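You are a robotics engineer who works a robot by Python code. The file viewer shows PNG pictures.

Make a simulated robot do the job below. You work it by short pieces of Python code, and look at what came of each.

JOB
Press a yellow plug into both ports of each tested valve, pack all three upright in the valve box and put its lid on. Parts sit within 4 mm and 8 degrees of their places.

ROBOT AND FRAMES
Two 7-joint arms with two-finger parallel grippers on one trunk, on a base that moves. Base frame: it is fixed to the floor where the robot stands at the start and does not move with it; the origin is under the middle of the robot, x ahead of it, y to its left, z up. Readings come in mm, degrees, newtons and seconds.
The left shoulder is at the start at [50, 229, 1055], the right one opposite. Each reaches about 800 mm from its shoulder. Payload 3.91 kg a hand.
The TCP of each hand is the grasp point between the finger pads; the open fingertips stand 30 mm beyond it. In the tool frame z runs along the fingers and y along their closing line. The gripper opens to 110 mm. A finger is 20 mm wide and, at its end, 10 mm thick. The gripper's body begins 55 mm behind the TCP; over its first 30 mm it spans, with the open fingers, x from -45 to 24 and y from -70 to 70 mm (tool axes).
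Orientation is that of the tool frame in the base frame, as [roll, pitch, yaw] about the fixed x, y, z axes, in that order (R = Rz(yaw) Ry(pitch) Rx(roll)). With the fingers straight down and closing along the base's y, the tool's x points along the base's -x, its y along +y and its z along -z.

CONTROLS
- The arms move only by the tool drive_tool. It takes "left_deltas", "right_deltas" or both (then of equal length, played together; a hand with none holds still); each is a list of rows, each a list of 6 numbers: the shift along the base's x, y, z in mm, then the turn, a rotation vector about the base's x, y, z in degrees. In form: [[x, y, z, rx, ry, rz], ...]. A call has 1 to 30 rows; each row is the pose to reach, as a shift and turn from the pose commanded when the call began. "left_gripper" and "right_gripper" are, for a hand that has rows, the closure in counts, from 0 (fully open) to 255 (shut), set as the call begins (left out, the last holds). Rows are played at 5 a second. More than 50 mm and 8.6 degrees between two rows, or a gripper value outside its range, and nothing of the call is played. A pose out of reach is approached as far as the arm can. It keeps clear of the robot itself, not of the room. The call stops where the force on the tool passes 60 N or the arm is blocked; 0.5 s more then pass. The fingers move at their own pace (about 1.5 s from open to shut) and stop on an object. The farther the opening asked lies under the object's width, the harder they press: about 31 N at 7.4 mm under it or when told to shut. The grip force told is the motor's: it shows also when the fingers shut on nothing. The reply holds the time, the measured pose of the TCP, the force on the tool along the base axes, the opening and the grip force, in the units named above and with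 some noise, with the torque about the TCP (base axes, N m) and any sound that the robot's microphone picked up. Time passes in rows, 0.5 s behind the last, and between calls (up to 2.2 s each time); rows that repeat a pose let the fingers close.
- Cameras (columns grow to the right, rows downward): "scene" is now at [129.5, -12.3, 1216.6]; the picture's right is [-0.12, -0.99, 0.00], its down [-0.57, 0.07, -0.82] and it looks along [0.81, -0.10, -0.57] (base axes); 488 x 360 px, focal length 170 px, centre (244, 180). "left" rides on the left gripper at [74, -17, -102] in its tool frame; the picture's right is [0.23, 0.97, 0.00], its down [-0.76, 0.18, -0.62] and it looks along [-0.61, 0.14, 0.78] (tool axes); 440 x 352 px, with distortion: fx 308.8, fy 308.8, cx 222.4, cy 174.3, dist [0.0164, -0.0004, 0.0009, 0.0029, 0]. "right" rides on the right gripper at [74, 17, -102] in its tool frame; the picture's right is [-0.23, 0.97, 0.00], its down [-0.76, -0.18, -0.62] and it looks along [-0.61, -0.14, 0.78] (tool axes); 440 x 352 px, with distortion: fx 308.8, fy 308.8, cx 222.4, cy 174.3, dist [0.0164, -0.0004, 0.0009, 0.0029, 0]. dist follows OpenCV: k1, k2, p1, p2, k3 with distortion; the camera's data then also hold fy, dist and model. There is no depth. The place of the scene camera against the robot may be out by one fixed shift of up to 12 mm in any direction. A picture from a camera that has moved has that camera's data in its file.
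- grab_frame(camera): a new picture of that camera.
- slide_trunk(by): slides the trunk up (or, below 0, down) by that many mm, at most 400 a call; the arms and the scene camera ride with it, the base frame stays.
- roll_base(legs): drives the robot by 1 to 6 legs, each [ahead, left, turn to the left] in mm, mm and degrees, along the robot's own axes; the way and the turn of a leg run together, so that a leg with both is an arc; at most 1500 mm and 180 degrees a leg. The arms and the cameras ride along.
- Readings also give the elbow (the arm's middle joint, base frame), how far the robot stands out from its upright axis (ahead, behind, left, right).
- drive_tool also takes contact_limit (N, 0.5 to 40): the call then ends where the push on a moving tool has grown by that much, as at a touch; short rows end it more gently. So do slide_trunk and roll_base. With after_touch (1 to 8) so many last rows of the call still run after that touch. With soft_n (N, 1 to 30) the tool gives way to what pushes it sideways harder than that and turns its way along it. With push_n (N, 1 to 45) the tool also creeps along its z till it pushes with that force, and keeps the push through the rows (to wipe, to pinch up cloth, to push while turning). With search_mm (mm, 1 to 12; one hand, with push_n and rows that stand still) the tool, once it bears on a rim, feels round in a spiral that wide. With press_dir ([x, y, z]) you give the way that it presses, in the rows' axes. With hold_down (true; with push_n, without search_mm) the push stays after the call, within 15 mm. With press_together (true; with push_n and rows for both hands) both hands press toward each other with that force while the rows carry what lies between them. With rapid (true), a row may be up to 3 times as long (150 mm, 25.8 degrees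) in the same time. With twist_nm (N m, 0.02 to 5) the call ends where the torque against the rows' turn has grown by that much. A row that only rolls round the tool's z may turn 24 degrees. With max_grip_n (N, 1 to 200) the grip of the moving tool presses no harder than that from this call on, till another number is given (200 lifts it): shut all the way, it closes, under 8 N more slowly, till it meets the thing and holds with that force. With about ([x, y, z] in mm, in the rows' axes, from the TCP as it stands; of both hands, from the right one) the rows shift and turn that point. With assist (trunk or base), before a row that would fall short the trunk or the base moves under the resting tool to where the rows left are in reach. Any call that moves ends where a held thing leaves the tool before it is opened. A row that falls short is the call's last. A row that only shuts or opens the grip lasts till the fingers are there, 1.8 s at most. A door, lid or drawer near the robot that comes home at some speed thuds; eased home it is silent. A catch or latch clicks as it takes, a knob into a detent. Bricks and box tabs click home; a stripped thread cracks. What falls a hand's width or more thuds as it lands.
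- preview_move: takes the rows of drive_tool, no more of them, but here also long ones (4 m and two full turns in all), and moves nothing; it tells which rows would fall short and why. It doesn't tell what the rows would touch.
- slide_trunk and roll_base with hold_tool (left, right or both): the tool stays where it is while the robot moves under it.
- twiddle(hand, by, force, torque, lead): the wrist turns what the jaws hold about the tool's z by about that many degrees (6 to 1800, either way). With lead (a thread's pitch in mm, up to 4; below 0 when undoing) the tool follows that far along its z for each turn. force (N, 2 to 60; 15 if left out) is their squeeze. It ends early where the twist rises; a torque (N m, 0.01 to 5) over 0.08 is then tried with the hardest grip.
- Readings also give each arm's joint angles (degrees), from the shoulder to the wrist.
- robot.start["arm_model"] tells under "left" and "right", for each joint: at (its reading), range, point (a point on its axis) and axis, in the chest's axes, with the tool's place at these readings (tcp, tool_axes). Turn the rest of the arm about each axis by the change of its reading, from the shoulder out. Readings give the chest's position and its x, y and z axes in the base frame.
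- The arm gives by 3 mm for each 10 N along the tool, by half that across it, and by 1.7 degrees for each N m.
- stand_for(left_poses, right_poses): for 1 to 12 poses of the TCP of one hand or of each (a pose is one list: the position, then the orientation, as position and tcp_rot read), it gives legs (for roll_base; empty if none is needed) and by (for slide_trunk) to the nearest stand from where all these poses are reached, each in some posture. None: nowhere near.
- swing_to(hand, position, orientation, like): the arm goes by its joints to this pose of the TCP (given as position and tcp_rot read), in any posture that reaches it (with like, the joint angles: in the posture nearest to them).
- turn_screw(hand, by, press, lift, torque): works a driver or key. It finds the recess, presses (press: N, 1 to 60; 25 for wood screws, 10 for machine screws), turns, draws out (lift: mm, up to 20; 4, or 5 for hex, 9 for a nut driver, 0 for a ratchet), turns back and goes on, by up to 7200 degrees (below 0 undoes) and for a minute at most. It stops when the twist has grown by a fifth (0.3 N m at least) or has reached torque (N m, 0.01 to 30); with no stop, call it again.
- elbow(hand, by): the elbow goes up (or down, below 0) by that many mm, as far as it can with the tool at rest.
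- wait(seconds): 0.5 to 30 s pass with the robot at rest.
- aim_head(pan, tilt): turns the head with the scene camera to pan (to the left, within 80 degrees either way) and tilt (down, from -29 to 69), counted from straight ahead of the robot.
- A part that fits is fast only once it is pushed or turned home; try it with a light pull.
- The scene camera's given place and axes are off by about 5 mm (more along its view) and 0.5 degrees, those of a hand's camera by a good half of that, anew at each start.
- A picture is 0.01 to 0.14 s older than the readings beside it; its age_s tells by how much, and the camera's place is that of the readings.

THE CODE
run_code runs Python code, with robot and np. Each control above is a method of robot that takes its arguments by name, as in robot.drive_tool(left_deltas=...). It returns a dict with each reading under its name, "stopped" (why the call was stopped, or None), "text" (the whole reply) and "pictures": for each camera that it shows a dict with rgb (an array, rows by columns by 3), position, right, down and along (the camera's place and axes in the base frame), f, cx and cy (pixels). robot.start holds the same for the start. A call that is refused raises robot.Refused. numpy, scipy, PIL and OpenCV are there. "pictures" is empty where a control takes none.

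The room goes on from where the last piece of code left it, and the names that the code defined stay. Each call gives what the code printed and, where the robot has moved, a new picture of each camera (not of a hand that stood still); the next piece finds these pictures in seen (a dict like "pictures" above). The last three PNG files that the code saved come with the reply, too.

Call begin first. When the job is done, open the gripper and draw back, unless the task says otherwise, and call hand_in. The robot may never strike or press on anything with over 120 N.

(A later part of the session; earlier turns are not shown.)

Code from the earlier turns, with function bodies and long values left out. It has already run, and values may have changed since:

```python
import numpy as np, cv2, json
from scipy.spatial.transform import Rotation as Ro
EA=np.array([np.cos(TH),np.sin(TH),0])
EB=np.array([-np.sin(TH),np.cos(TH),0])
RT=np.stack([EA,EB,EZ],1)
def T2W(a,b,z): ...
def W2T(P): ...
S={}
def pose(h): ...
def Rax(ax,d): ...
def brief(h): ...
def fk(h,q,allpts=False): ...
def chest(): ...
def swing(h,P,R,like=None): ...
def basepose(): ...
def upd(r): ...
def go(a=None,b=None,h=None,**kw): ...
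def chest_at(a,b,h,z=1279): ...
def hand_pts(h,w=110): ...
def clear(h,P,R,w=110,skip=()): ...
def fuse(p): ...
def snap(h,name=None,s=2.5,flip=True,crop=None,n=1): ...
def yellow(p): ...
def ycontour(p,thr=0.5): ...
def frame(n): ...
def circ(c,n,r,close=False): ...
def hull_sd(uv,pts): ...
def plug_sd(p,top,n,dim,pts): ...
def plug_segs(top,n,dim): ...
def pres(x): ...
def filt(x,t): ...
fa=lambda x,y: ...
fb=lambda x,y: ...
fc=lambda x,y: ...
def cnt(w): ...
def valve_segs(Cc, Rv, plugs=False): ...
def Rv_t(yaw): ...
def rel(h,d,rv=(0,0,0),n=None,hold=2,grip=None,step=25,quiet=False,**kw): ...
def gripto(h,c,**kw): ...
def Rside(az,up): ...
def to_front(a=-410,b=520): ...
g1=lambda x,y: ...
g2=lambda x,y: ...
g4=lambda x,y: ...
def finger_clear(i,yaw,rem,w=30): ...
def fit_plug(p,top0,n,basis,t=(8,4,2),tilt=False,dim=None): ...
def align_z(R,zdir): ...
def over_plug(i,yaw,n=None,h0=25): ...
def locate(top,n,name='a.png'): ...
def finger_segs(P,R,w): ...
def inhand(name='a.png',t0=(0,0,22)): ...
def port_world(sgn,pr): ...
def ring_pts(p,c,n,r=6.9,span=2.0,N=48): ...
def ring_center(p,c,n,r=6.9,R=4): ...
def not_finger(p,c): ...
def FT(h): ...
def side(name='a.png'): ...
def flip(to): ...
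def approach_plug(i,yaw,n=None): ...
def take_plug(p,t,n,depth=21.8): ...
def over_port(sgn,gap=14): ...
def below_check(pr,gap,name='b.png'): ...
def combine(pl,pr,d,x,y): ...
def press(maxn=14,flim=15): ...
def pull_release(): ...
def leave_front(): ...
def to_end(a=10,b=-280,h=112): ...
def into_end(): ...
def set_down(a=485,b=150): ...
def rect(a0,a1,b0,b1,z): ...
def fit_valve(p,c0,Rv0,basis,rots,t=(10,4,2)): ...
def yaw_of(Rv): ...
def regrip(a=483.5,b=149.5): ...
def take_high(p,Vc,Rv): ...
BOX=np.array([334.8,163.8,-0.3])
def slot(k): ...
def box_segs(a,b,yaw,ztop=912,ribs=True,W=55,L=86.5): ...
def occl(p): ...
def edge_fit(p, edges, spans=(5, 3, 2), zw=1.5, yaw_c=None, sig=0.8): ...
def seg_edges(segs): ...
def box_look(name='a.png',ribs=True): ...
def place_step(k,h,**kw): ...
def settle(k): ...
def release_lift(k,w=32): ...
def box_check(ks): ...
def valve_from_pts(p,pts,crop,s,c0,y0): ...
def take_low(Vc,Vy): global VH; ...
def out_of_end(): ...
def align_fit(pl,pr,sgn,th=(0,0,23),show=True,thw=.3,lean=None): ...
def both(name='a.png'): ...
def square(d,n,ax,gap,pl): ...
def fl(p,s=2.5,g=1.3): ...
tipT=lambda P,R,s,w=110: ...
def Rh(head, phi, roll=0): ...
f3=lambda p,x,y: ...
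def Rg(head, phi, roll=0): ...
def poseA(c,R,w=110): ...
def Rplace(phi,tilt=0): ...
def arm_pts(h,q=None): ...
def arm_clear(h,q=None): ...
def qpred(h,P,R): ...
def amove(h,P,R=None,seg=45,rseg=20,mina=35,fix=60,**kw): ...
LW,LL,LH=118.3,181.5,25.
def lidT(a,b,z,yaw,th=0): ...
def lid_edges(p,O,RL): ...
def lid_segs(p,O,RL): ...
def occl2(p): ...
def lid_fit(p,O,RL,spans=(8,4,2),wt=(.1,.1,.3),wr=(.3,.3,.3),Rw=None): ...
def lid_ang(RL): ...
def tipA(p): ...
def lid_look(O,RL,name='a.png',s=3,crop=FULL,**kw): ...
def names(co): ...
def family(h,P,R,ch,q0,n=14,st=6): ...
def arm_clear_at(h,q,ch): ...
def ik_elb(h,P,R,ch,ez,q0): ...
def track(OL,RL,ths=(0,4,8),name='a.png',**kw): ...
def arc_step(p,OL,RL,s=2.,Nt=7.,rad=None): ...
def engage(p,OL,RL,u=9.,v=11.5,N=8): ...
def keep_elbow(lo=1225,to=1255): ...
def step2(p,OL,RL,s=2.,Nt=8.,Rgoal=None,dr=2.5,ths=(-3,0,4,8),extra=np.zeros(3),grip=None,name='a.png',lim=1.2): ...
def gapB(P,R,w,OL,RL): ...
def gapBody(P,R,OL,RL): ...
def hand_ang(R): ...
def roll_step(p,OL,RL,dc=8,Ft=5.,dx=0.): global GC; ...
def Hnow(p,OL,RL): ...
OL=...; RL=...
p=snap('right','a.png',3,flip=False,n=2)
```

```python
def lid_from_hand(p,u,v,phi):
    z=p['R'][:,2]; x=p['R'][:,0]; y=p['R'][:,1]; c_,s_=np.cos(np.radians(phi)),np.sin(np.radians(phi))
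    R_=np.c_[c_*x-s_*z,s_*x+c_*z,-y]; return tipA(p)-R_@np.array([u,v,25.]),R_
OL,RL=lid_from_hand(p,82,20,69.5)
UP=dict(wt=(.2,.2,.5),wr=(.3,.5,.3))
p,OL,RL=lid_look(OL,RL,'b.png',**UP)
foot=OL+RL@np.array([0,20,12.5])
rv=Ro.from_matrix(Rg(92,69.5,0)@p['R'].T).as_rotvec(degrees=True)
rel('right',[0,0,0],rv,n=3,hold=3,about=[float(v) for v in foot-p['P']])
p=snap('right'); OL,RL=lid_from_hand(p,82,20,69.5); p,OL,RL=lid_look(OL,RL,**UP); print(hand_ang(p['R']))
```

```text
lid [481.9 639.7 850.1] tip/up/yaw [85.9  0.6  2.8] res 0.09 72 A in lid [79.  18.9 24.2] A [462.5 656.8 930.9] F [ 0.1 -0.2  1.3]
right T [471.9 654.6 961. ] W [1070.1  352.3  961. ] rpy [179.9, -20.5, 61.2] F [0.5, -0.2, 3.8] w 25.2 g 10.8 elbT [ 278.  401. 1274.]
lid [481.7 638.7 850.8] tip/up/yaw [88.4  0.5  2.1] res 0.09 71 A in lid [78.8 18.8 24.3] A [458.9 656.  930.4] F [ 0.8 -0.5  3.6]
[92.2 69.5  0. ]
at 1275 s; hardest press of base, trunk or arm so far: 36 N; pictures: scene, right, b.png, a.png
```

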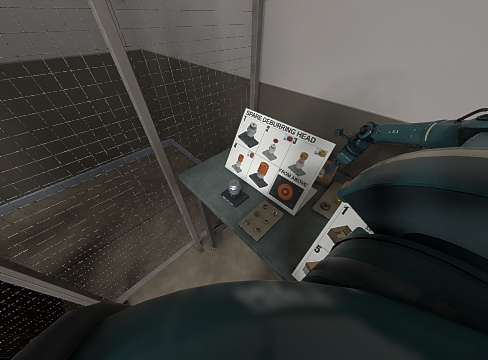

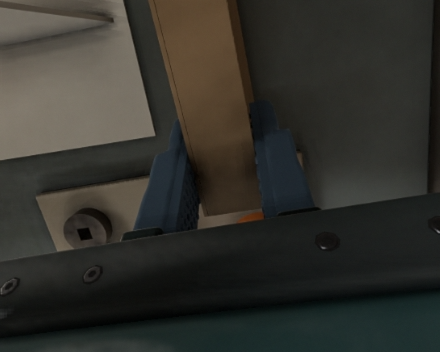

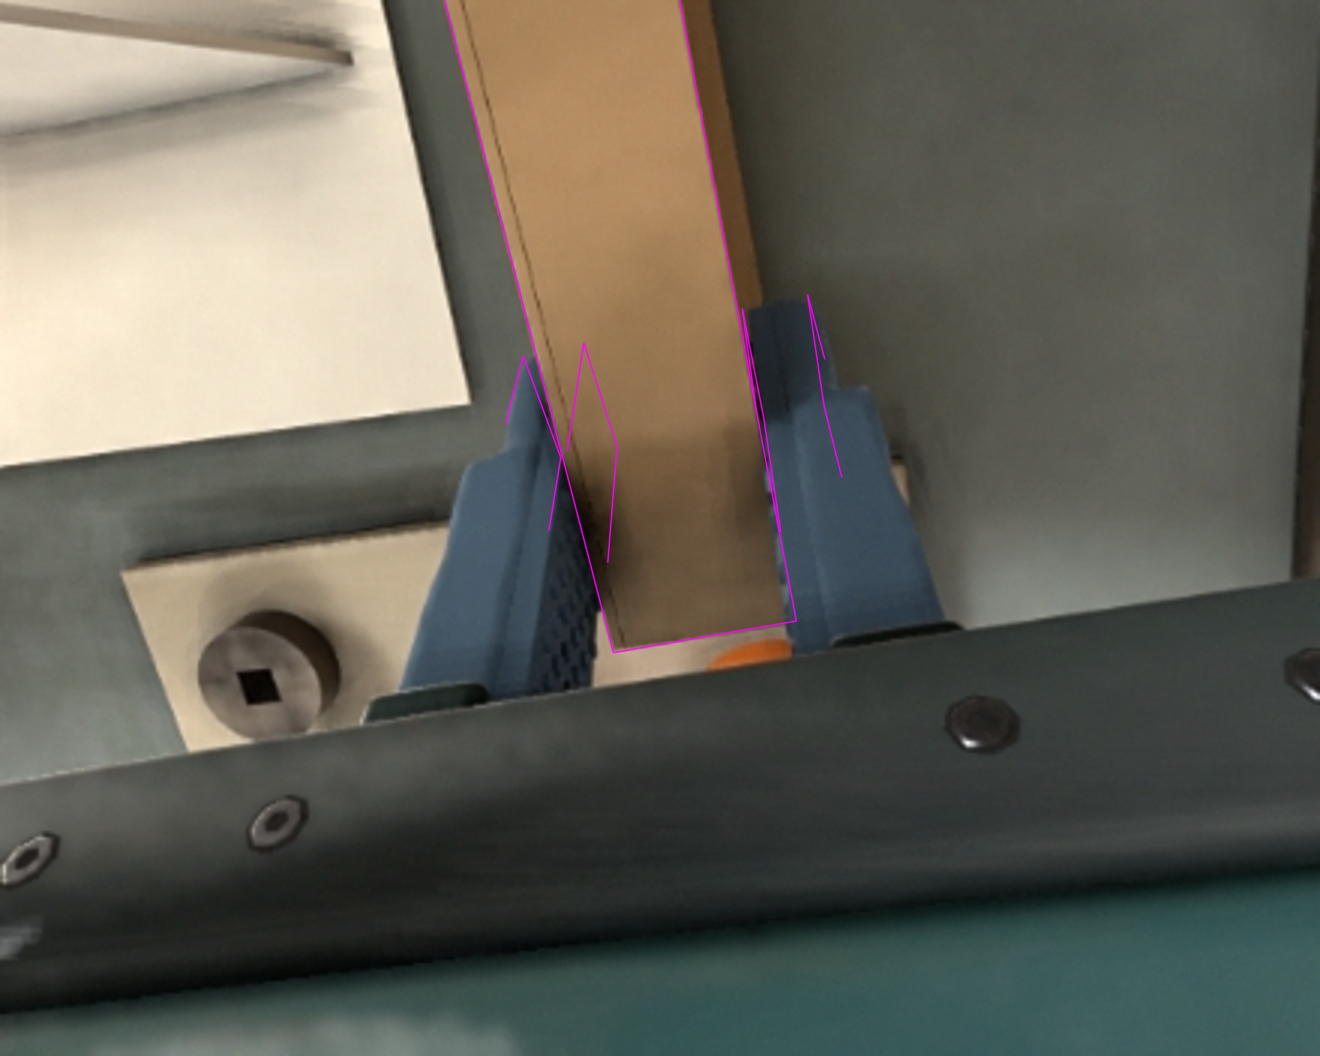

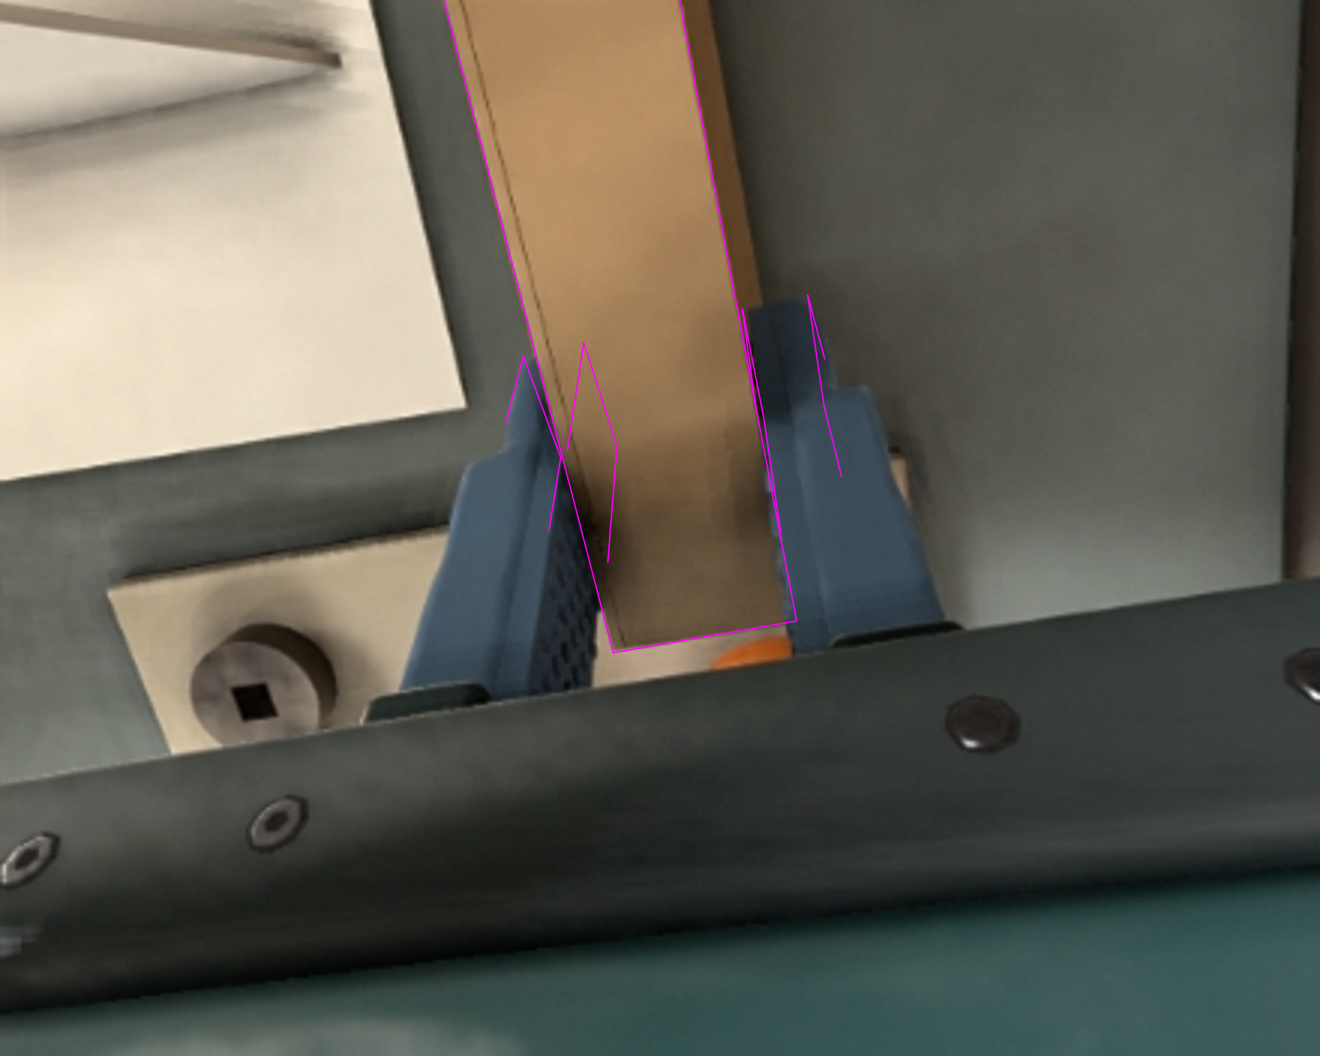

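```python
rel('right',[0,0,1.8],quiet=True); r=rel('right',[0,0,0],n=1,hold=4,grip=cnt(36),max_grip_n=200)
p,OL,RL=lid_look(OL,RL,'b.png',**UP)
mid=lambda R_,u,v:OL+RL@np.array([u,v,12.5])-R_@np.array([-10,0,29.5])
yw=lid_ang(RL)[2]
R_=Rg(90+yw,52,0); amove('right',mid(R_,72,16),R_,rseg=6,seg=15,mina=25,fix=50); keep_elbow(1240,1270)
p,OL,RL=lid_look(OL,RL,**UP)
```

```text
right T [471.6 654.6 962.5] W [1069.8  352.5  962.5] rpy [-179.9, -20.5, 61.3] F [0.5, -0.3, 0.4] w 35.2 g 0.1 elbT [ 278.  401. 1274.]
lid [483.6 639.4 851.1] tip/up/yaw [88.2  0.4  2.2] res 0.1 56 A in lid [79.2 17.6 31.2] A [454.3 655.4 931.4] F [ 0.7 -0.3 -0.1]
right T [473.4 643.7 954.4] W [1065.8  342.2  954.4] rpy [179.8, -38.2, 61.5] F [0.5, 1.2, -0.3] w 35.2 g 0.1 elbT [ 276.  388. 1274.]
   clear (35.9, 'card2') arm (61.4, 'wall') min 61.4 [73.6, 94.7, -117.0, 62.3, -14.9, 40.0, -89.2]
lid [484.  638.3 851. ] tip/up/yaw [88.1  0.3  2. ] res 0.09 45 A in lid [71.9 16.5 29.6] A [456.2 653.5 923.9] F [-0.2  0.3  0.6]
at 1281 s; hardest press of base, trunk or arm so far: 36 N; pictures: scene, right, b.png, a.png
```

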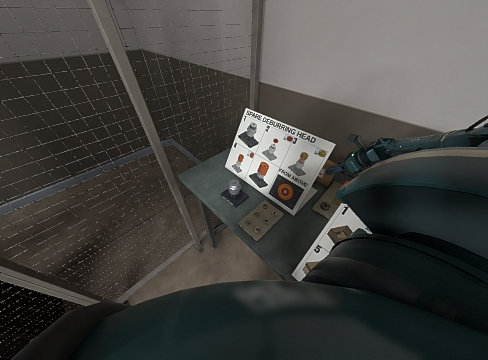

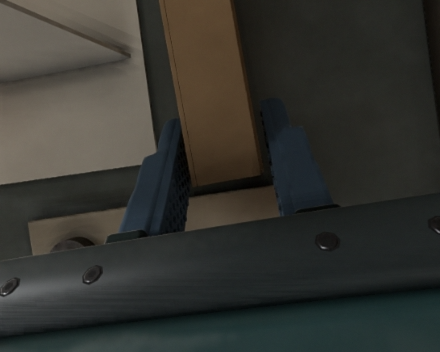

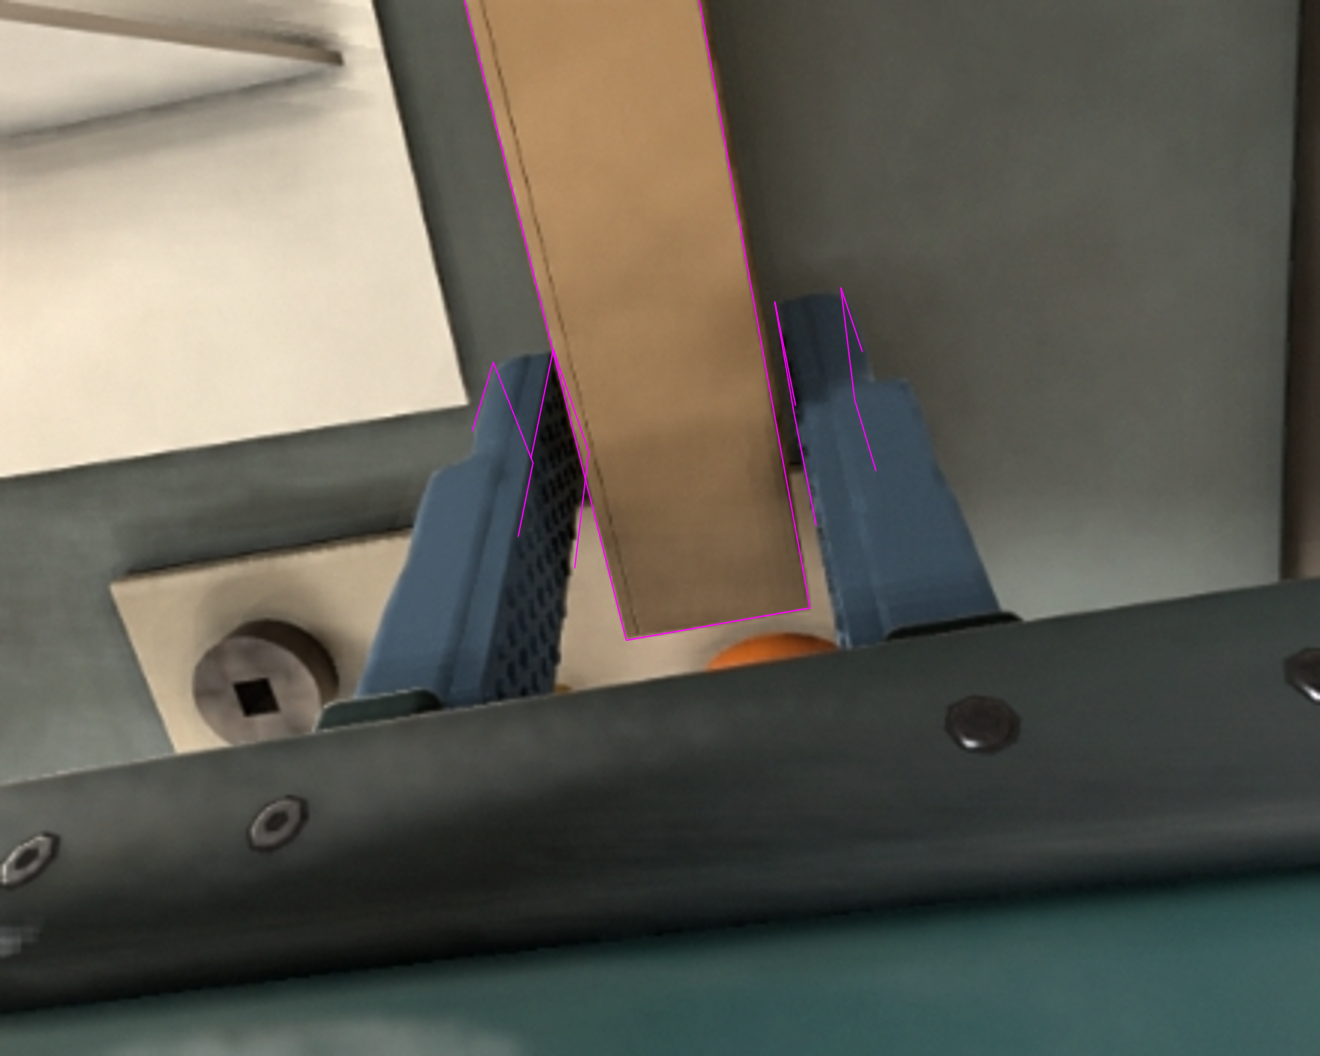

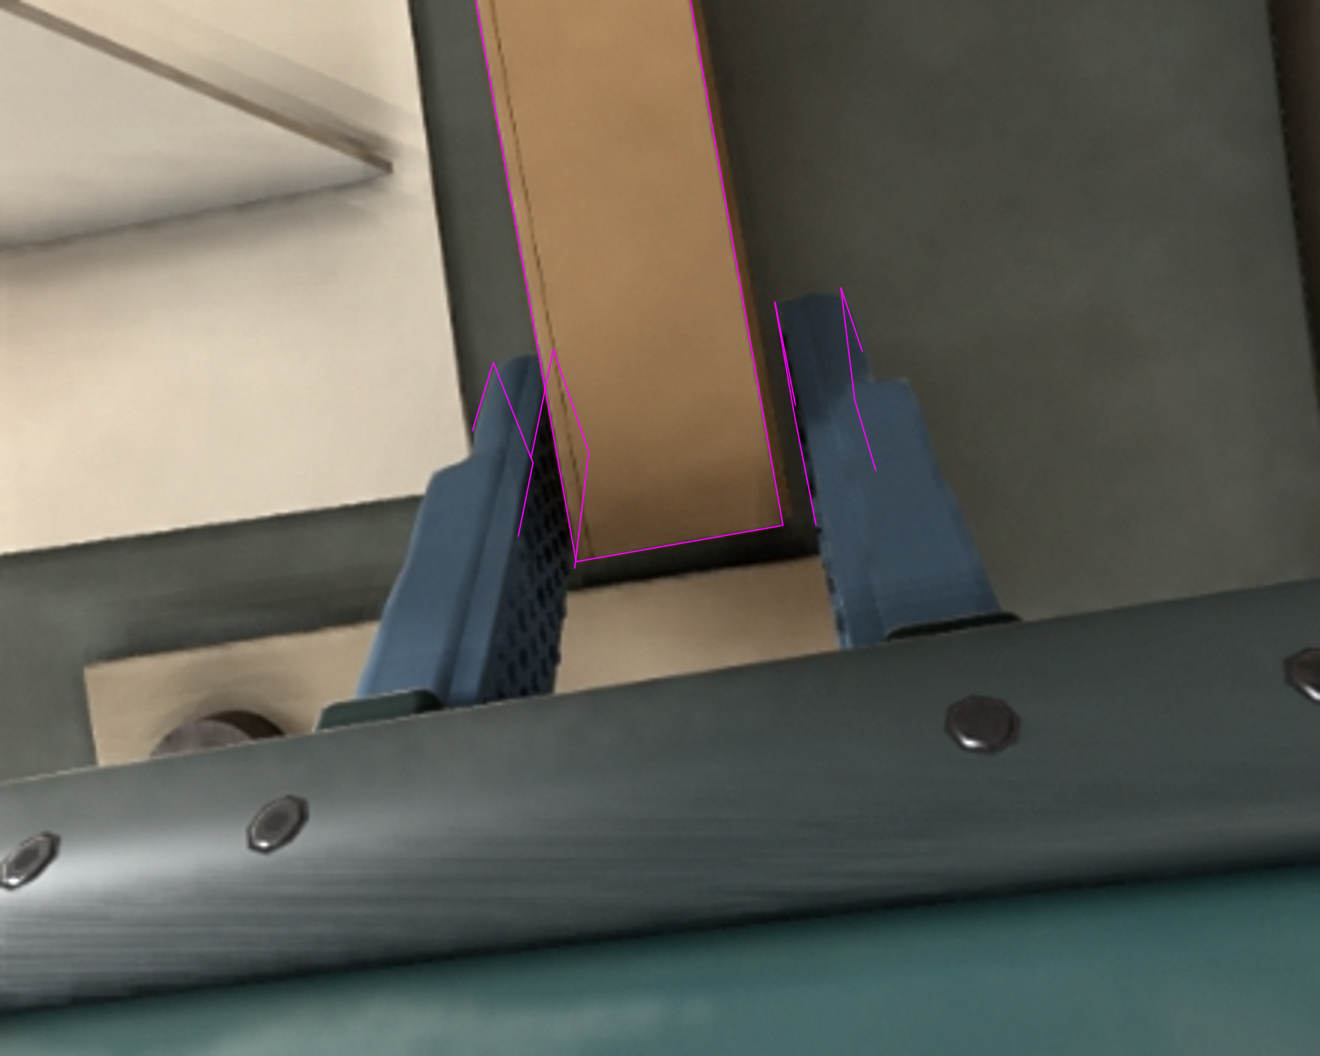

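```python
yw=lid_ang(RL)[2]
OLs,RLs=lidT(*W2T(OL+RL@np.array([100,0,0]))[:2],850,yw,90); OL,RL=OLs,RLs
R_=Rg(90+yw,35,0); amove('right',mid(R_,54,9),R_,rseg=4,seg=10,mina=25,fix=50,minc=12); keep_elbow(1240,1270)
p,OL,RL=lid_look(OL,RL,**UP)
```

```text
right T [473.9 629.7 930.1] W [1059.   330.   930.1] rpy [180.0, -54.7, 60.9] F [0.4, 0.2, 0.3] w 35.2 g 0.0 elbT [ 277.  418. 1256.]
   clear (17.8, 'parts') arm (59.7, 'wall') min 57.9 [66.5, 87.1, -135.8, 53.2, 42.8, 53.6, -129.5]
lid [487.3 638.5 852.1] tip/up/yaw [89.3  0.8  4.7] res 0.28 105 A in lid [51.6 11.6 30.5] A [456.6 646.9 904.2] F [0.7 0.3 0.1]
at 1285 s; hardest press of base, trunk or arm so far: 36 N; pictures: scene, right, a.png
```

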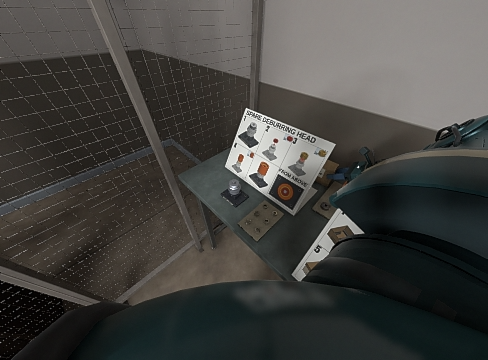

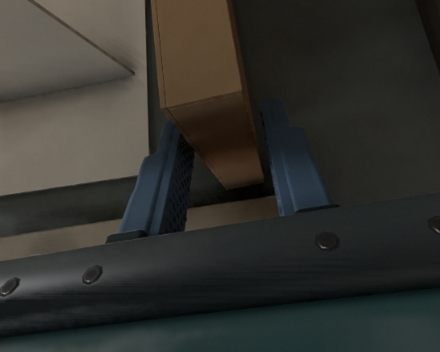

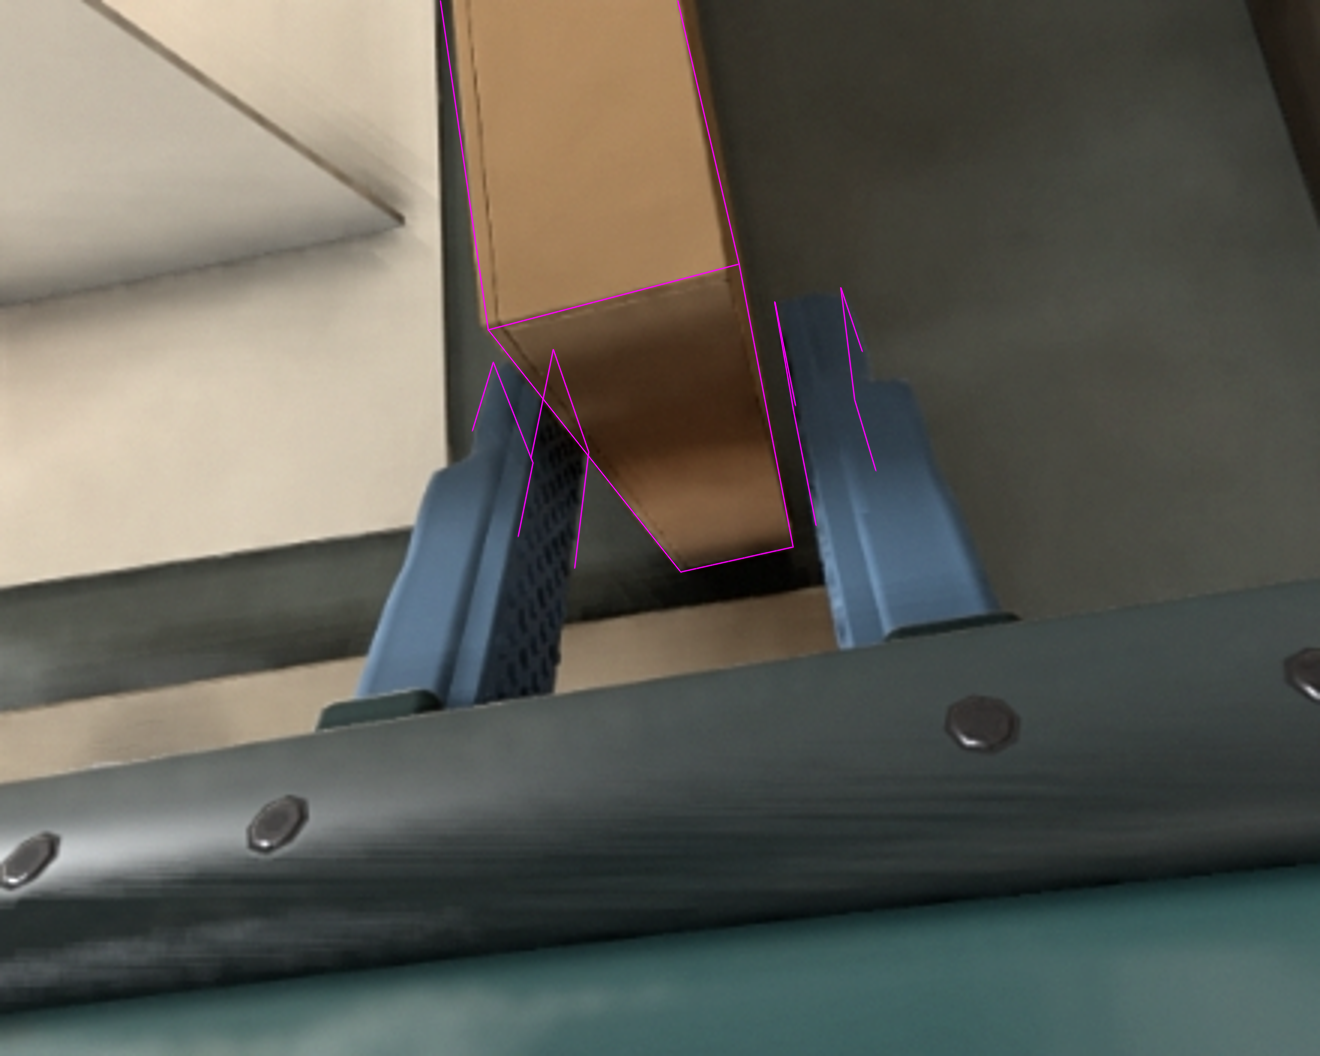

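```python
rel('right',[0,0,0],n=1,hold=7,grip=255,max_grip_n=10)
rel('right',[0,0,0],n=1,hold=4,grip=255,max_grip_n=200)
OL,RL=OLs,RLs
p,OL,RL=lid_look(OL,RL,'b.png',**UP)
rel('right',[0,0,25],n=3,hold=3); print(arm_clear('right'))
r=upd(robot.wait(seconds=2)); print(FT('right'),S.get('right_torque'))
p,OL,RL=lid_look(OL+[0,0,25],RL,**UP)
```

```text
right T [473.9 629.7 930.4] W [1059.   330.   930.4] rpy [180.0, -54.7, 60.9] F [-0.1, -0.9, 0.2] w 25.8 g 8.6 elbT [ 277.  418. 1256.]
right T [474.  629.8 930.4] W [1059.1  330.   930.4] rpy [180.0, -54.7, 60.9] F [0.4, 0.3, -0.4] w 25.2 g 30.1 elbT [ 277.  418. 1256.]
lid [486.8 638.5 850.6] tip/up/yaw [89.6  0.4  2.8] res 0.09 69 A in lid [53.5 10.2 25.1] A [461.6 647.1 904.3] F [0.  0.  0.4]
right T [474.3 629.  954.6] W [1059.   329.2  954.6] rpy [179.9, -54.8, 61.2] F [0.6, -0.5, -0.7] w 25.2 g 29.9 elbT [ 277.  394. 1266.]
(59.2, 'wall')
[ 0.5 -0.3 -0.9] None
lid [486.3 638.3 874.3] tip/up/yaw [89.8  0.4  2.1] res 0.09 70 A in lid [54.1  9.9 25. ] A [461.1 646.8 928.6] F [-0.6 -0.2 -0.9]
at 1293 s; hardest press of base, trunk or arm so far: 36 N; pictures: scene, right, b.png, a.png
```

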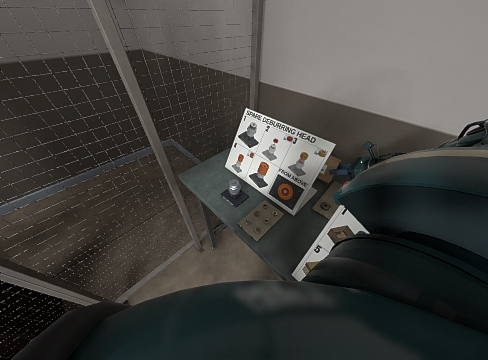

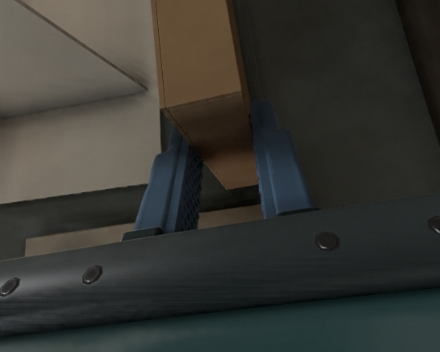

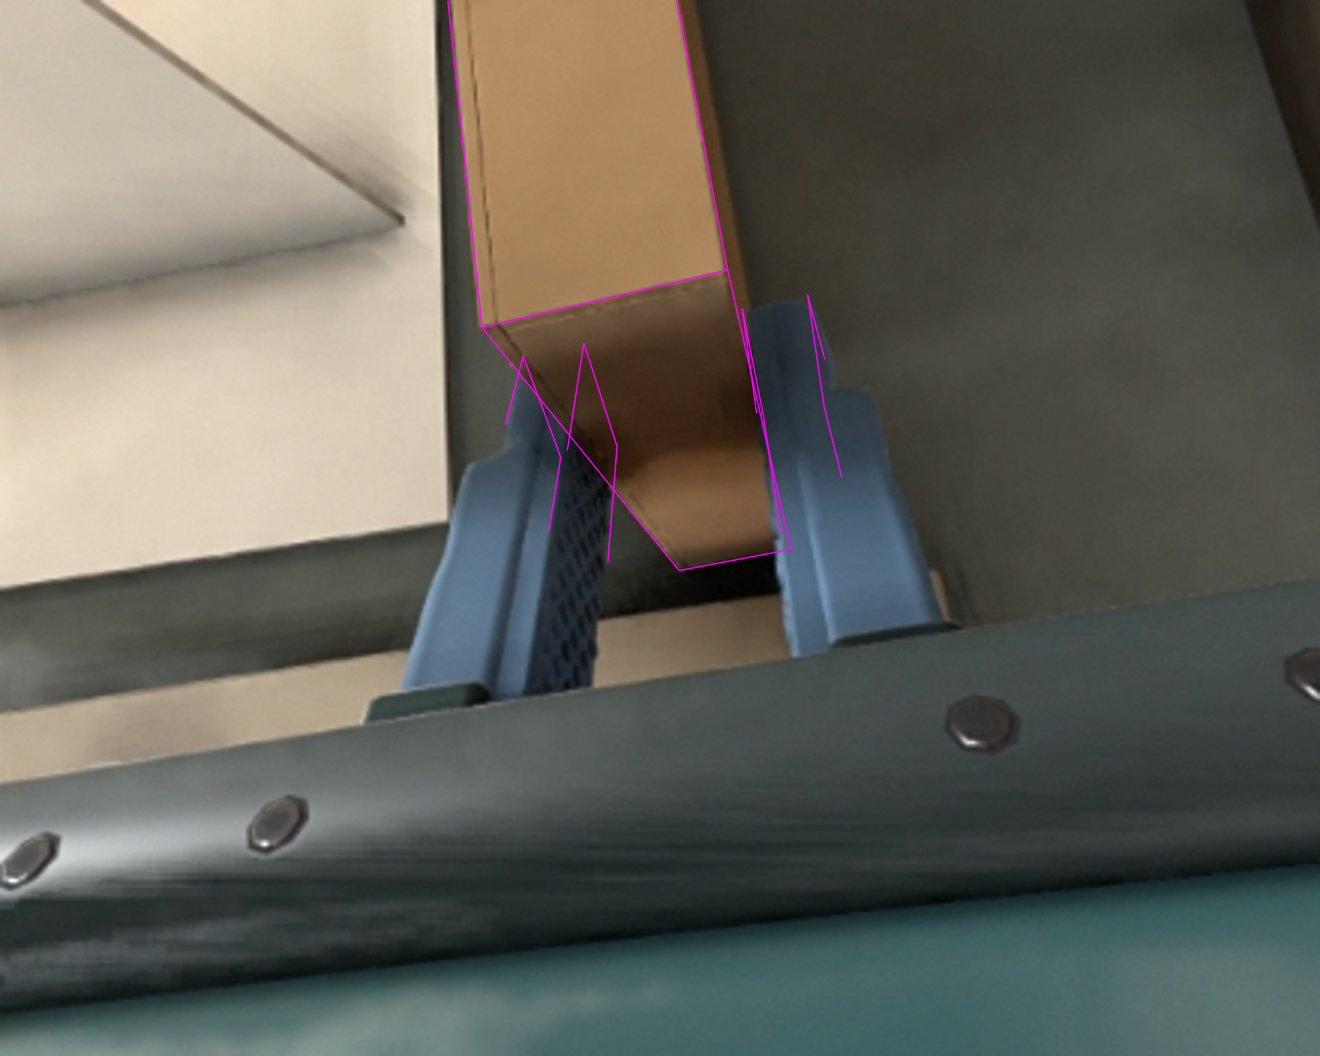

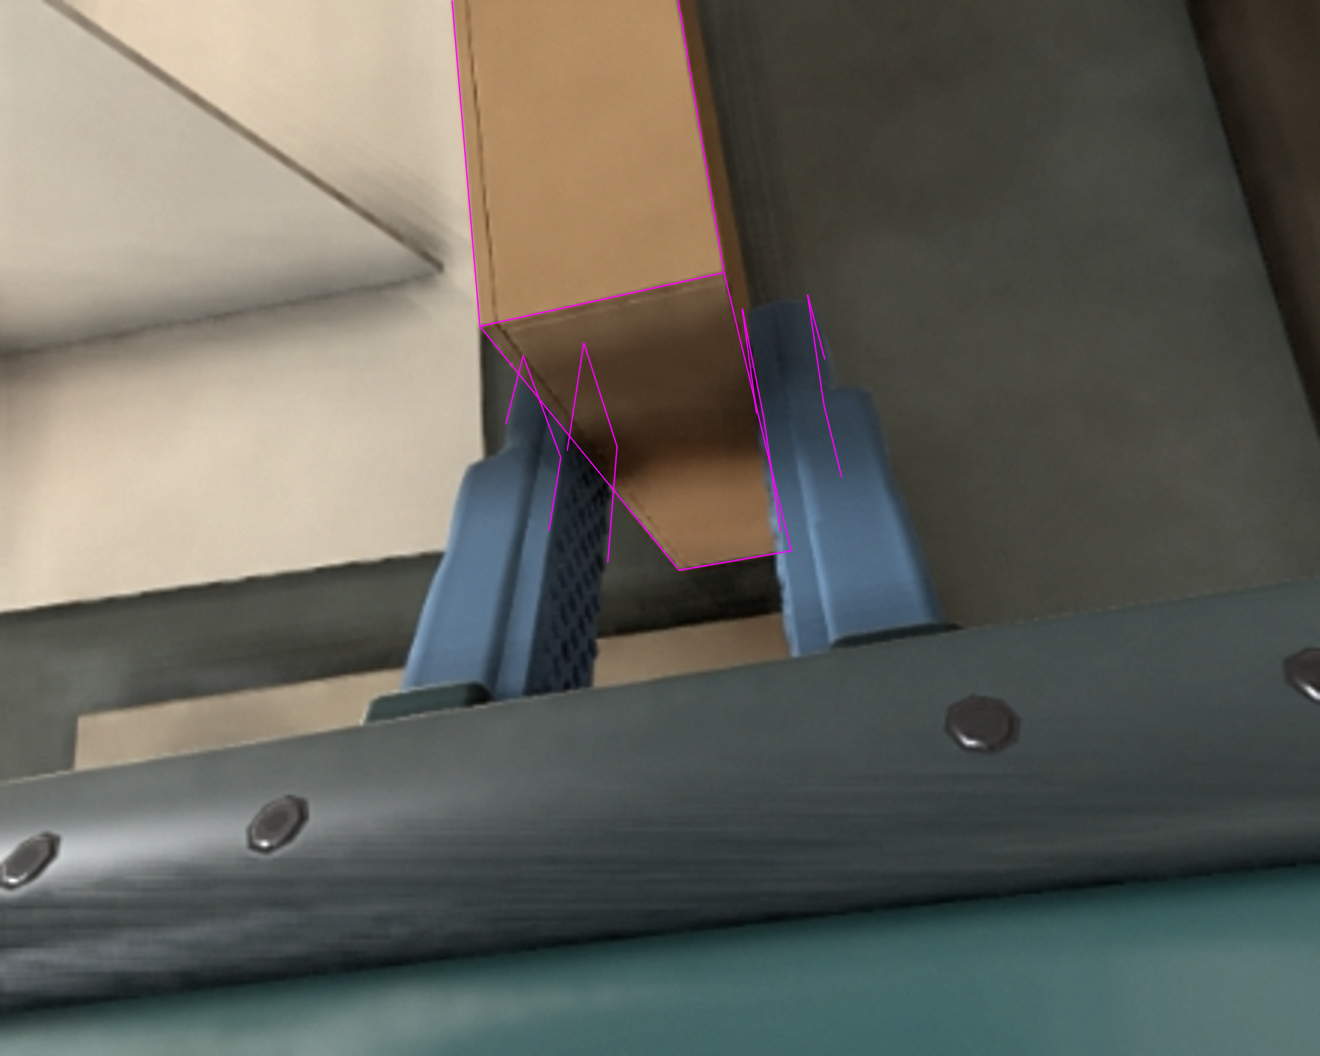

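```python
LHo=p['R'].T@(OL-p['P']); LHR=p['R'].T@RL; print(LHo,LHR)
hand_pts0=hand_pts; HOLD=True
def hand_pts(h,w=110):
    a=hand_pts0(h,w)
    if h=='right' and HOLD:
        g=np.array([(u,v,w_) for u in np.linspace(0,LW,5) for v in np.linspace(0,LL,7) for w_ in(0,LH)]); a=np.r_[a,LHo+g@LHR.T]
    return a
R_=Rg(90,35,0)
amove('right',T2W(472,620,1060),R_,seg=35,mina=30); keep_elbow(1240,1270)
amove('right',T2W(460,600,1250),R_,seg=40,mina=30)
p=snap('right',n=2); o_,r_,m,k=lid_fit(p,p['P']+p['R']@LHo,p['R']@LHR,**UP); print(p['R'].T@(o_-p['P']),m,k)
```

```text
[-59.76  12.2   53.08] [[ 0.81  0.58  0.  ]
 [ 0.   -0.   -1.  ]
 [-0.58  0.81 -0.  ]]
  off by [ 2.3 -2.3 -1.9]
  off by [-1.8 -2.9  0.4]
right T [ 471.9  616.6 1060.4] W [1050.6  319.7 1060.4] rpy [-179.8, -54.8, 58.8] F [-0.6, 1.2, -0.4] w 25.2 g 29.9 elbT [ 250.  322. 1318.]
   clear (25.3, 'parts') arm (68.9, 'wall') min 59.4 [63.5, 109.5, -101.4, 73.2, 1.6, 44.3, -100.7]
  off by [ 2.6  2.7 -0.4]
right T [ 457.7  599.1 1250.8] W [1029.4  312.  1250.8] rpy [179.9, -55.1, 58.6] F [-0.2, -0.3, 0.2] w 25.2 g 29.9 elbT [ 206.  284. 1406.]
   clear (60.6, 'wall') arm (83.2, 'wall') min 72.8 [48.1, 126.9, -70.1, 80.8, -9.5, 54.5, -76.9]
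[-62.17  12.19  55.91] 0.19211161950260497 69
at 1301 s; hardest press of base, trunk or arm so far: 36 N; pictures: scene, right
```

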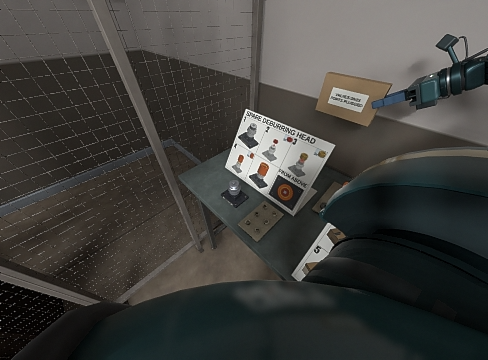

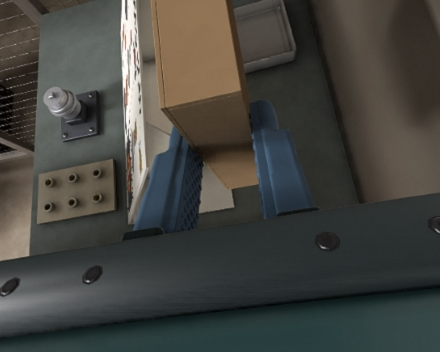

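```python
go(-410,400); brief('right')
hd=basepose()[2]; c,Rc=chest()
def trav(x=550,y=-230,z=1265): 
    c,Rc=chest(); return np.array([*(c+Rc@np.array([x,y,0]))[:2],z]),Rg(basepose()[2],40,0)
P,R_=trav(); print(W2T(P),qpred('right',P,R_).round(0))
amove('right',T2W(150,780,1265),Rg(85,38,0),seg=90); 
amove('right',P,R_,seg=90)
go(h=0)
```

```text
base [-409.6  398.1   80.3] [183.7, 583.8, 49.6] [438.0, 295.0, 529.0, 755.0]
right T [ 308.3  559.5 1251.1] W [ 880.9  354.8 1251.1] rpy [179.9, -54.9, 59.0] F [-0.4, 0.8, -0.3] w 25.2 g 30.1 elbT [  60.  244. 1403.]
[ -90.16  901.42 1265.  ] [-20. 146.   5. 115.  51.  -9. -55.]
right T [ 150.6  780.5 1263.9] W [ 859.1  625.4 1263.9] rpy [179.9, -51.8, 54.4] F [0.2, -0.7, -0.3] w 25.2 g 30.0 elbT [  46.  370. 1499.]
   clear (76.3, 'card2') arm (213.9, 'card1') min 193.3 [4.7, 135.0, -26.8, 106.3, -12.1, 16.0, -41.9]
  off by [-2.7  0.3  3.3]
right T [ -90.7  901.1 1262.3] W [ 713.9  852.8 1262.3] rpy [-179.8, -50.0, 48.8] F [0.6, -0.4, 0.0] w 25.2 g 30.1 elbT [  20.  520. 1504.]
   clear (200.5, 'card2') arm (315.2, 'card1') min 253.1 [-28.9, 143.9, 30.0, 113.5, -106.5, 38.1, 80.9]
base [-409.4  398.3    0.6] [182.2, 585.8, -30.1] [580.0, 295.0, 529.0, 475.0]
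at 1316 s; hardest press of base, trunk or arm so far: 36 N; pictures: scene, right, left
```

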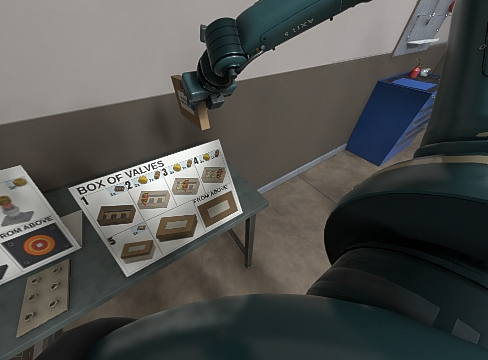

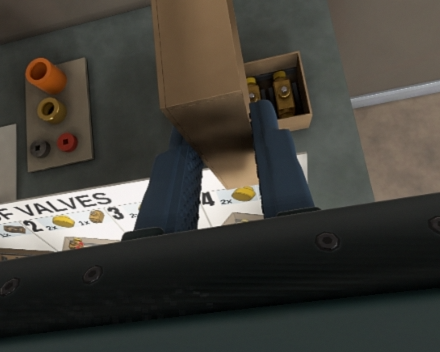

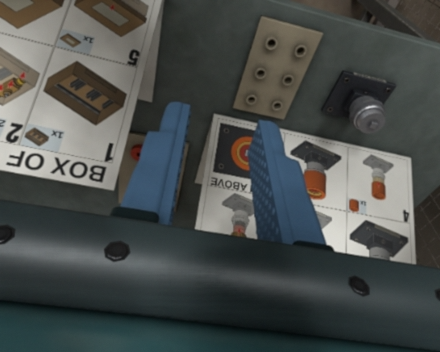

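```python
upd(robot.elbow(hand='right',by=-150)); brief('right'); print(S['right_joint angles'],arm_clear('right'))
def hand_for_lid(o,R_): 
    R=R_@LHR.T; return o-R@LHo,R
def lid_pose(da=0,db=0,dz=0,tilt=0,yaw=None):
    # seated pose, then the right end raised by tilt about the left top inner edge, then shifted
    Y=Rv_t(BOX[2] if yaw is None else yaw); piv=T2W(BOX[0],BOX[1],ZR)+Y@np.array([0,86.5,0]); R_=Y@Rax([1,0,0],-tilt)
    return piv-R_@np.array([LW/2,LL/2+86.5,LH-1.7])+Y@np.array([da,db,dz]),R_
ZR=912
P1,R1=hand_for_lid(*lid_pose(tilt=11)); print(W2T(P1),(RT.T@R1).round(2),clear('right',P1,R1,25,skip=('box',)))
P0,R0_=hand_for_lid(*lid_pose(tilt=0)); print(W2T(P0),clear('right',P0,R0_,25,skip=('box',)))
for base in [(-40,-330,90),(-40,-380,85),(-60,-300,80)]:
    ch=chest_at(*base); print(base)
    for n,P,R_ in [('hook',P1,R1),('level',P0,R0_),('above',P1+[0,0,80],R1),('out',P1-60*EB,R1)]:
        for ez in (1150,1220):
            q,e,el=ik_elb('right',P,R_,ch,ez,[30,78,-75,86,20,54,-55]); print('   ',n,q.round(0),round(e,1),el.round(0),arm_clear_at('right',q,ch))
```

```text
right T [ 141.4  174.1 1263.3] W [ 539.7  109.8 1263.3] rpy [-180.0, -49.9, -30.9] F [-0.8, -0.5, -1.0] w 25.2 g 29.7 elbT [-180.  -70. 1369.]
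[-63.5, 125.3, 77.3, 113.3, -116.9, 67.6, 65.9] (265.2, 'card1')
[354.58  65.98 936.9 ] [[ 0.82  0.   -0.58]
 [ 0.57 -0.19  0.8 ]
 [-0.11 -0.98 -0.16]] (22.4, 'table')
[354.57  64.61 901.29] (-20.4, 'table')
(-40, -330, 90)
    hook [-27.  65. -10.  90.   8.  39. -42.] 0.0 [ 468. -324. 1150.] (72, 'wall')
    hook [ 28.  81. -86.  90.  50.  50. -70.] 0.0 [ 492. -247. 1220.] (48, 'wall')
    level [  4.  68. -58.  76.  40.  59. -72.] 0.0 [ 471. -260. 1150.] (42, 'table')
    level [  64.   63. -145.   77.   76.   79.  -86.] 1.1 [ 461. -153. 1198.] (43, 'table')
    above [ 100.   97. -145.  104.   39.   38.  -58.] 2.4 [ 498. -301. 1259.] (42, 'wall')
    above [  99.   96. -145.  104.   40.   39.  -59.] 0.8 [ 499. -297. 1260.] (41, 'wall')
    out [-46.  57.   8.  96.  -2.  41. -39.] 0.0 [ 452. -384. 1150.] (76, 'wall')
    out [-41.  80. -18.  96.  41.  49. -70.] 0.1 [ 493. -305. 1221.] (47, 'wall')
(-40, -380, 85)
    hook [ 16.  67. -53.  81.  18.  38. -44.] 0.0 [ 474. -324. 1150.] (66, 'wall')
    hook [  70.   66. -128.   81.   60.   51.  -68.] 0.0 [ 480. -249. 1219.] (60, 'wall')
    level [ 42.  60. -98.  66.  51.  60. -71.] 0.0 [ 460. -261. 1150.] (42, 'table')
    level [  67.   52. -145.   67.   79.   75.  -79.] 1.7 [ 444. -193. 1186.] (43, 'table')
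    above [ -6.  67. -16.  94. -13.  31. -15.] 0.0 [ 475. -368. 1150.] (65, 'wall')
    above [ 33.  79. -69.  94.  30.  33. -46.] 0.0 [ 497. -330. 1220.] (43, 'wall')
    out [-12.  67. -26.  90.  10.  38. -43.] 0.0 [ 473. -384. 1150.] (67, 'wall')
    out [  54.   76. -112.   90.   52.   49.  -70.] 0.0 [ 494. -307. 1219.] (46, 'wall')
(-60, -300, 80)
    hook [ -0.  68. -37.  86.   8.  41. -40.] 0.0 [ 455. -324. 1150.] (76, 'wall')
    hook [  63.   72. -120.   86.   49.   51.  -67.] 0.0 [ 476. -249. 1219.] (64, 'wall')
    level [ 31.  65. -86.  72.  40.  60. -70.] 0.0 [ 455. -260. 1150.] (42, 'table')
    level [  67.   56. -145.   73.   71.   76.  -82.] 1.4 [ 450. -176. 1192.] (43, 'table')
    above [-21.  65.  -1. 100. -19.  36. -12.] 0.0 [ 446. -368. 1150.] (76, 'wall')
    above [ -5.  81. -32. 100.  19.  36. -42.] 0.0 [ 477. -331. 1221.] (63, 'wall')
    out [-28.  65. -11.  93.  -1.  43. -38.] 0.0 [ 441. -383. 1150.] (76, 'wall')
    out [ 30.  81. -88.  93.  40.  51. -67.] 0.0 [ 479. -308. 1220.] (61, 'wall')
at 1318 s; hardest press of base, trunk or arm so far: 36 N; pictures: scene
```

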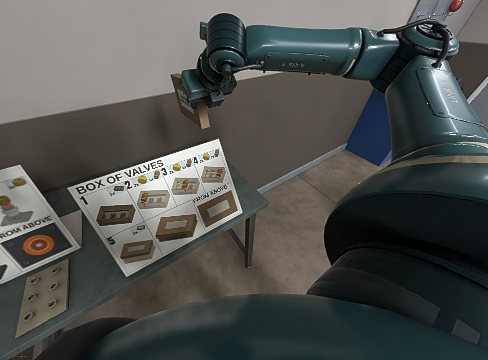

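```python
P,R_=pose('right'); q,e,el=ik_elb('right',P,R_,chest(),1340,[110,55,-100,113,-117,68,66]); print(q.round(0),e,el.round(0))
q0=np.array(S['right_joint angles']); c,Rc=chest()
way=[]
qa=q0.copy(); qa[1]=91; qb=q.copy(); qb[1]=89
for qq in [q0+(qa-q0)*s for s in(.5,1)]+[qa+(qb-qa)*s for s in(.25,.5,.75,1)]+[qb+(q-qb)*s for s in(.5,1)]:
    Pq,Rq=fk('right',qq); way.append(qq); print(qq.round(0),W2T(c+Rc@Pq).round(0),clear('right',c+Rc@Pq,Rc@Rq,25),arm_clear('right',qq),W2T(c+Rc@fk('right',qq,True)[2][3]).round(0))
```

```text
[ 107.   55.  -91.  113. -120.   73.   63.] 0.0012964462476979135 [-171.  -72. 1340.]
[ -64.  108.   77.  113. -117.   68.   66.] [ 124.   43. 1255.] (87.9, 'card1') (271.7, 'card1') [-251. -119. 1332.]
[ -64.   91.   77.  113. -117.   68.   66.] [  74.  -75. 1230.] (193.3, 'card1') (310.8, 'card1') [-332. -141. 1292.]
[ -21.   90.   35.  113. -118.   69.   65.] [  69.  -84. 1233.] (206.1, 'card1') (316.1, 'card1') [-336. -141. 1292.]
[  22.   90.   -7.  113. -118.   70.   65.] [  67.  -90. 1233.] (213.0, 'card1') (318.1, 'card1') [-337. -141. 1289.]
[  64.   90.  -49.  113. -119.   72.   64.] [  67.  -90. 1235.] (215.4, 'card1') (317.8, 'card1') [-334. -141. 1288.]
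[ 107.   89.  -91.  113. -120.   73.   63.] [  67.  -91. 1240.] (219.6, 'card1') (318.6, 'card1') [-332. -141. 1291.]
[ 107.   72.  -91.  113. -120.   73.   63.] [ 123.   36. 1257.] (97.9, 'card1') (272.9, 'card1') [-246. -119. 1317.]
[ 107.   55.  -91.  113. -120.   73.   63.] [ 141.  174. 1263.] (65.7, 'card1') (264.2, 'card1') [-171.  -72. 1340.]
at 1318 s; hardest press of base, trunk or arm so far: 36 N; pictures: none, as the robot has not moved
```

```python
for qq in way:
    c,Rc=chest(); Pq,Rq=fk('right',qq); r=swing('right',c+Rc@Pq,Rc@Rq,qq)
    if r['stopped'] or np.abs(np.array(S['right_joint angles'])-qq).max()>35: print('differs'); break
print(S['right_width'],S['trunk travel left (down, up)'])
```

```text
right T [ 125.    43.8 1259.7] W [ 458.7    6.4 1259.7] rpy [-168.3, -48.4, -55.0] F [-0.3, -0.4, 0.3] w 25.2 g 29.7 elbT [-253. -117. 1339.]
[-58.8, 108.6, 72.7, 112.9, -115.7, 66.7, 66.2]
right T [  73.1  -73.5 1232.2] W [ 354.   -67.6 1232.2] rpy [-159.7, -43.7, -76.6] F [0.1, 0.4, 0.3] w 25.2 g 30.1 elbT [-331. -141. 1294.]
[-54.7, 91.1, 69.0, 113.2, -116.4, 68.0, 65.7]
right T [  69.4  -84.3 1234.9] W [ 345.3  -75.  1234.9] rpy [-161.1, -44.4, -76.6] F [-0.4, 0.6, -0.3] w 25.2 g 29.6 elbT [-337. -139. 1290.]
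[-54.0, 90.3, 69.1, 113.0, -117.0, 69.3, 64.6]
right T [  65.1  -89.9 1234.1] W [ 338.7  -77.6 1234.1] rpy [-162.3, -44.8, -76.6] F [0.3, 0.4, -0.4] w 25.2 g 29.5 elbT [-338. -140. 1289.]
[-53.8, 89.9, 68.9, 113.3, -118.1, 70.4, 64.7]
differs
25.2 [-504.0, -1.0]
at 1325 s; hardest press of base, trunk or arm so far: 36 N; pictures: scene, right
```

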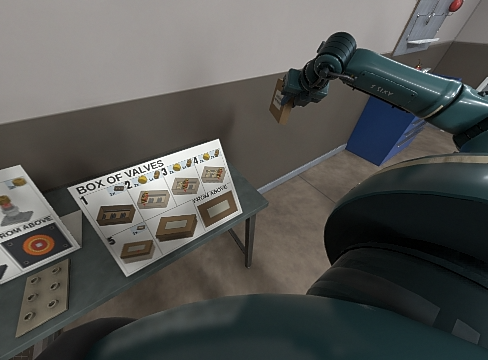

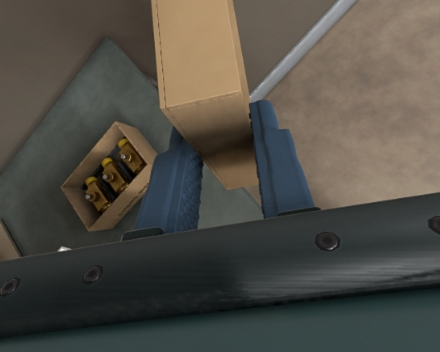

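```python
qq=q.copy(); qq[1]=78; c,Rc=chest(); Pq,Rq=fk('right',qq)
try: r=swing('right',c+Rc@Pq,Rc@Rq,qq); print(r['text'][:300])
except robot.Refused as e: print('refused',e)
```

```text
right T [ 106.3  -11.  1253.9] W [ 414.6  -31.  1253.9] rpy [-170.4, -48.0, -60.5] F [-0.3, 0.4, -0.4] w 25.2 g 29.4 elbT [-273. -128. 1300.]
[99.5, 77.8, -82.6, 113.2, -120.4, 74.7, 62.7]
t: 1330.9
left_position: [636.4, 572.6, 1260.6]
left_tcp_rot: [179.7, 5.1, 149.8]
left_wrist_force: [0.7, -0.8, -0.1]
left_wrist_torque: [0.0, -0.01, 0.0]
left_width: 31.3
left_grasp_force: 0.1
left_joint angles: [113.9, 53.4, -86.7, 112.7, -72.4, 102.6, -118.4]
left_elbow: [615.5, 871.5, 1366.0]
ri
at 1331 s; hardest press of base, trunk or arm so far: 36 N; pictures: scene, right
```

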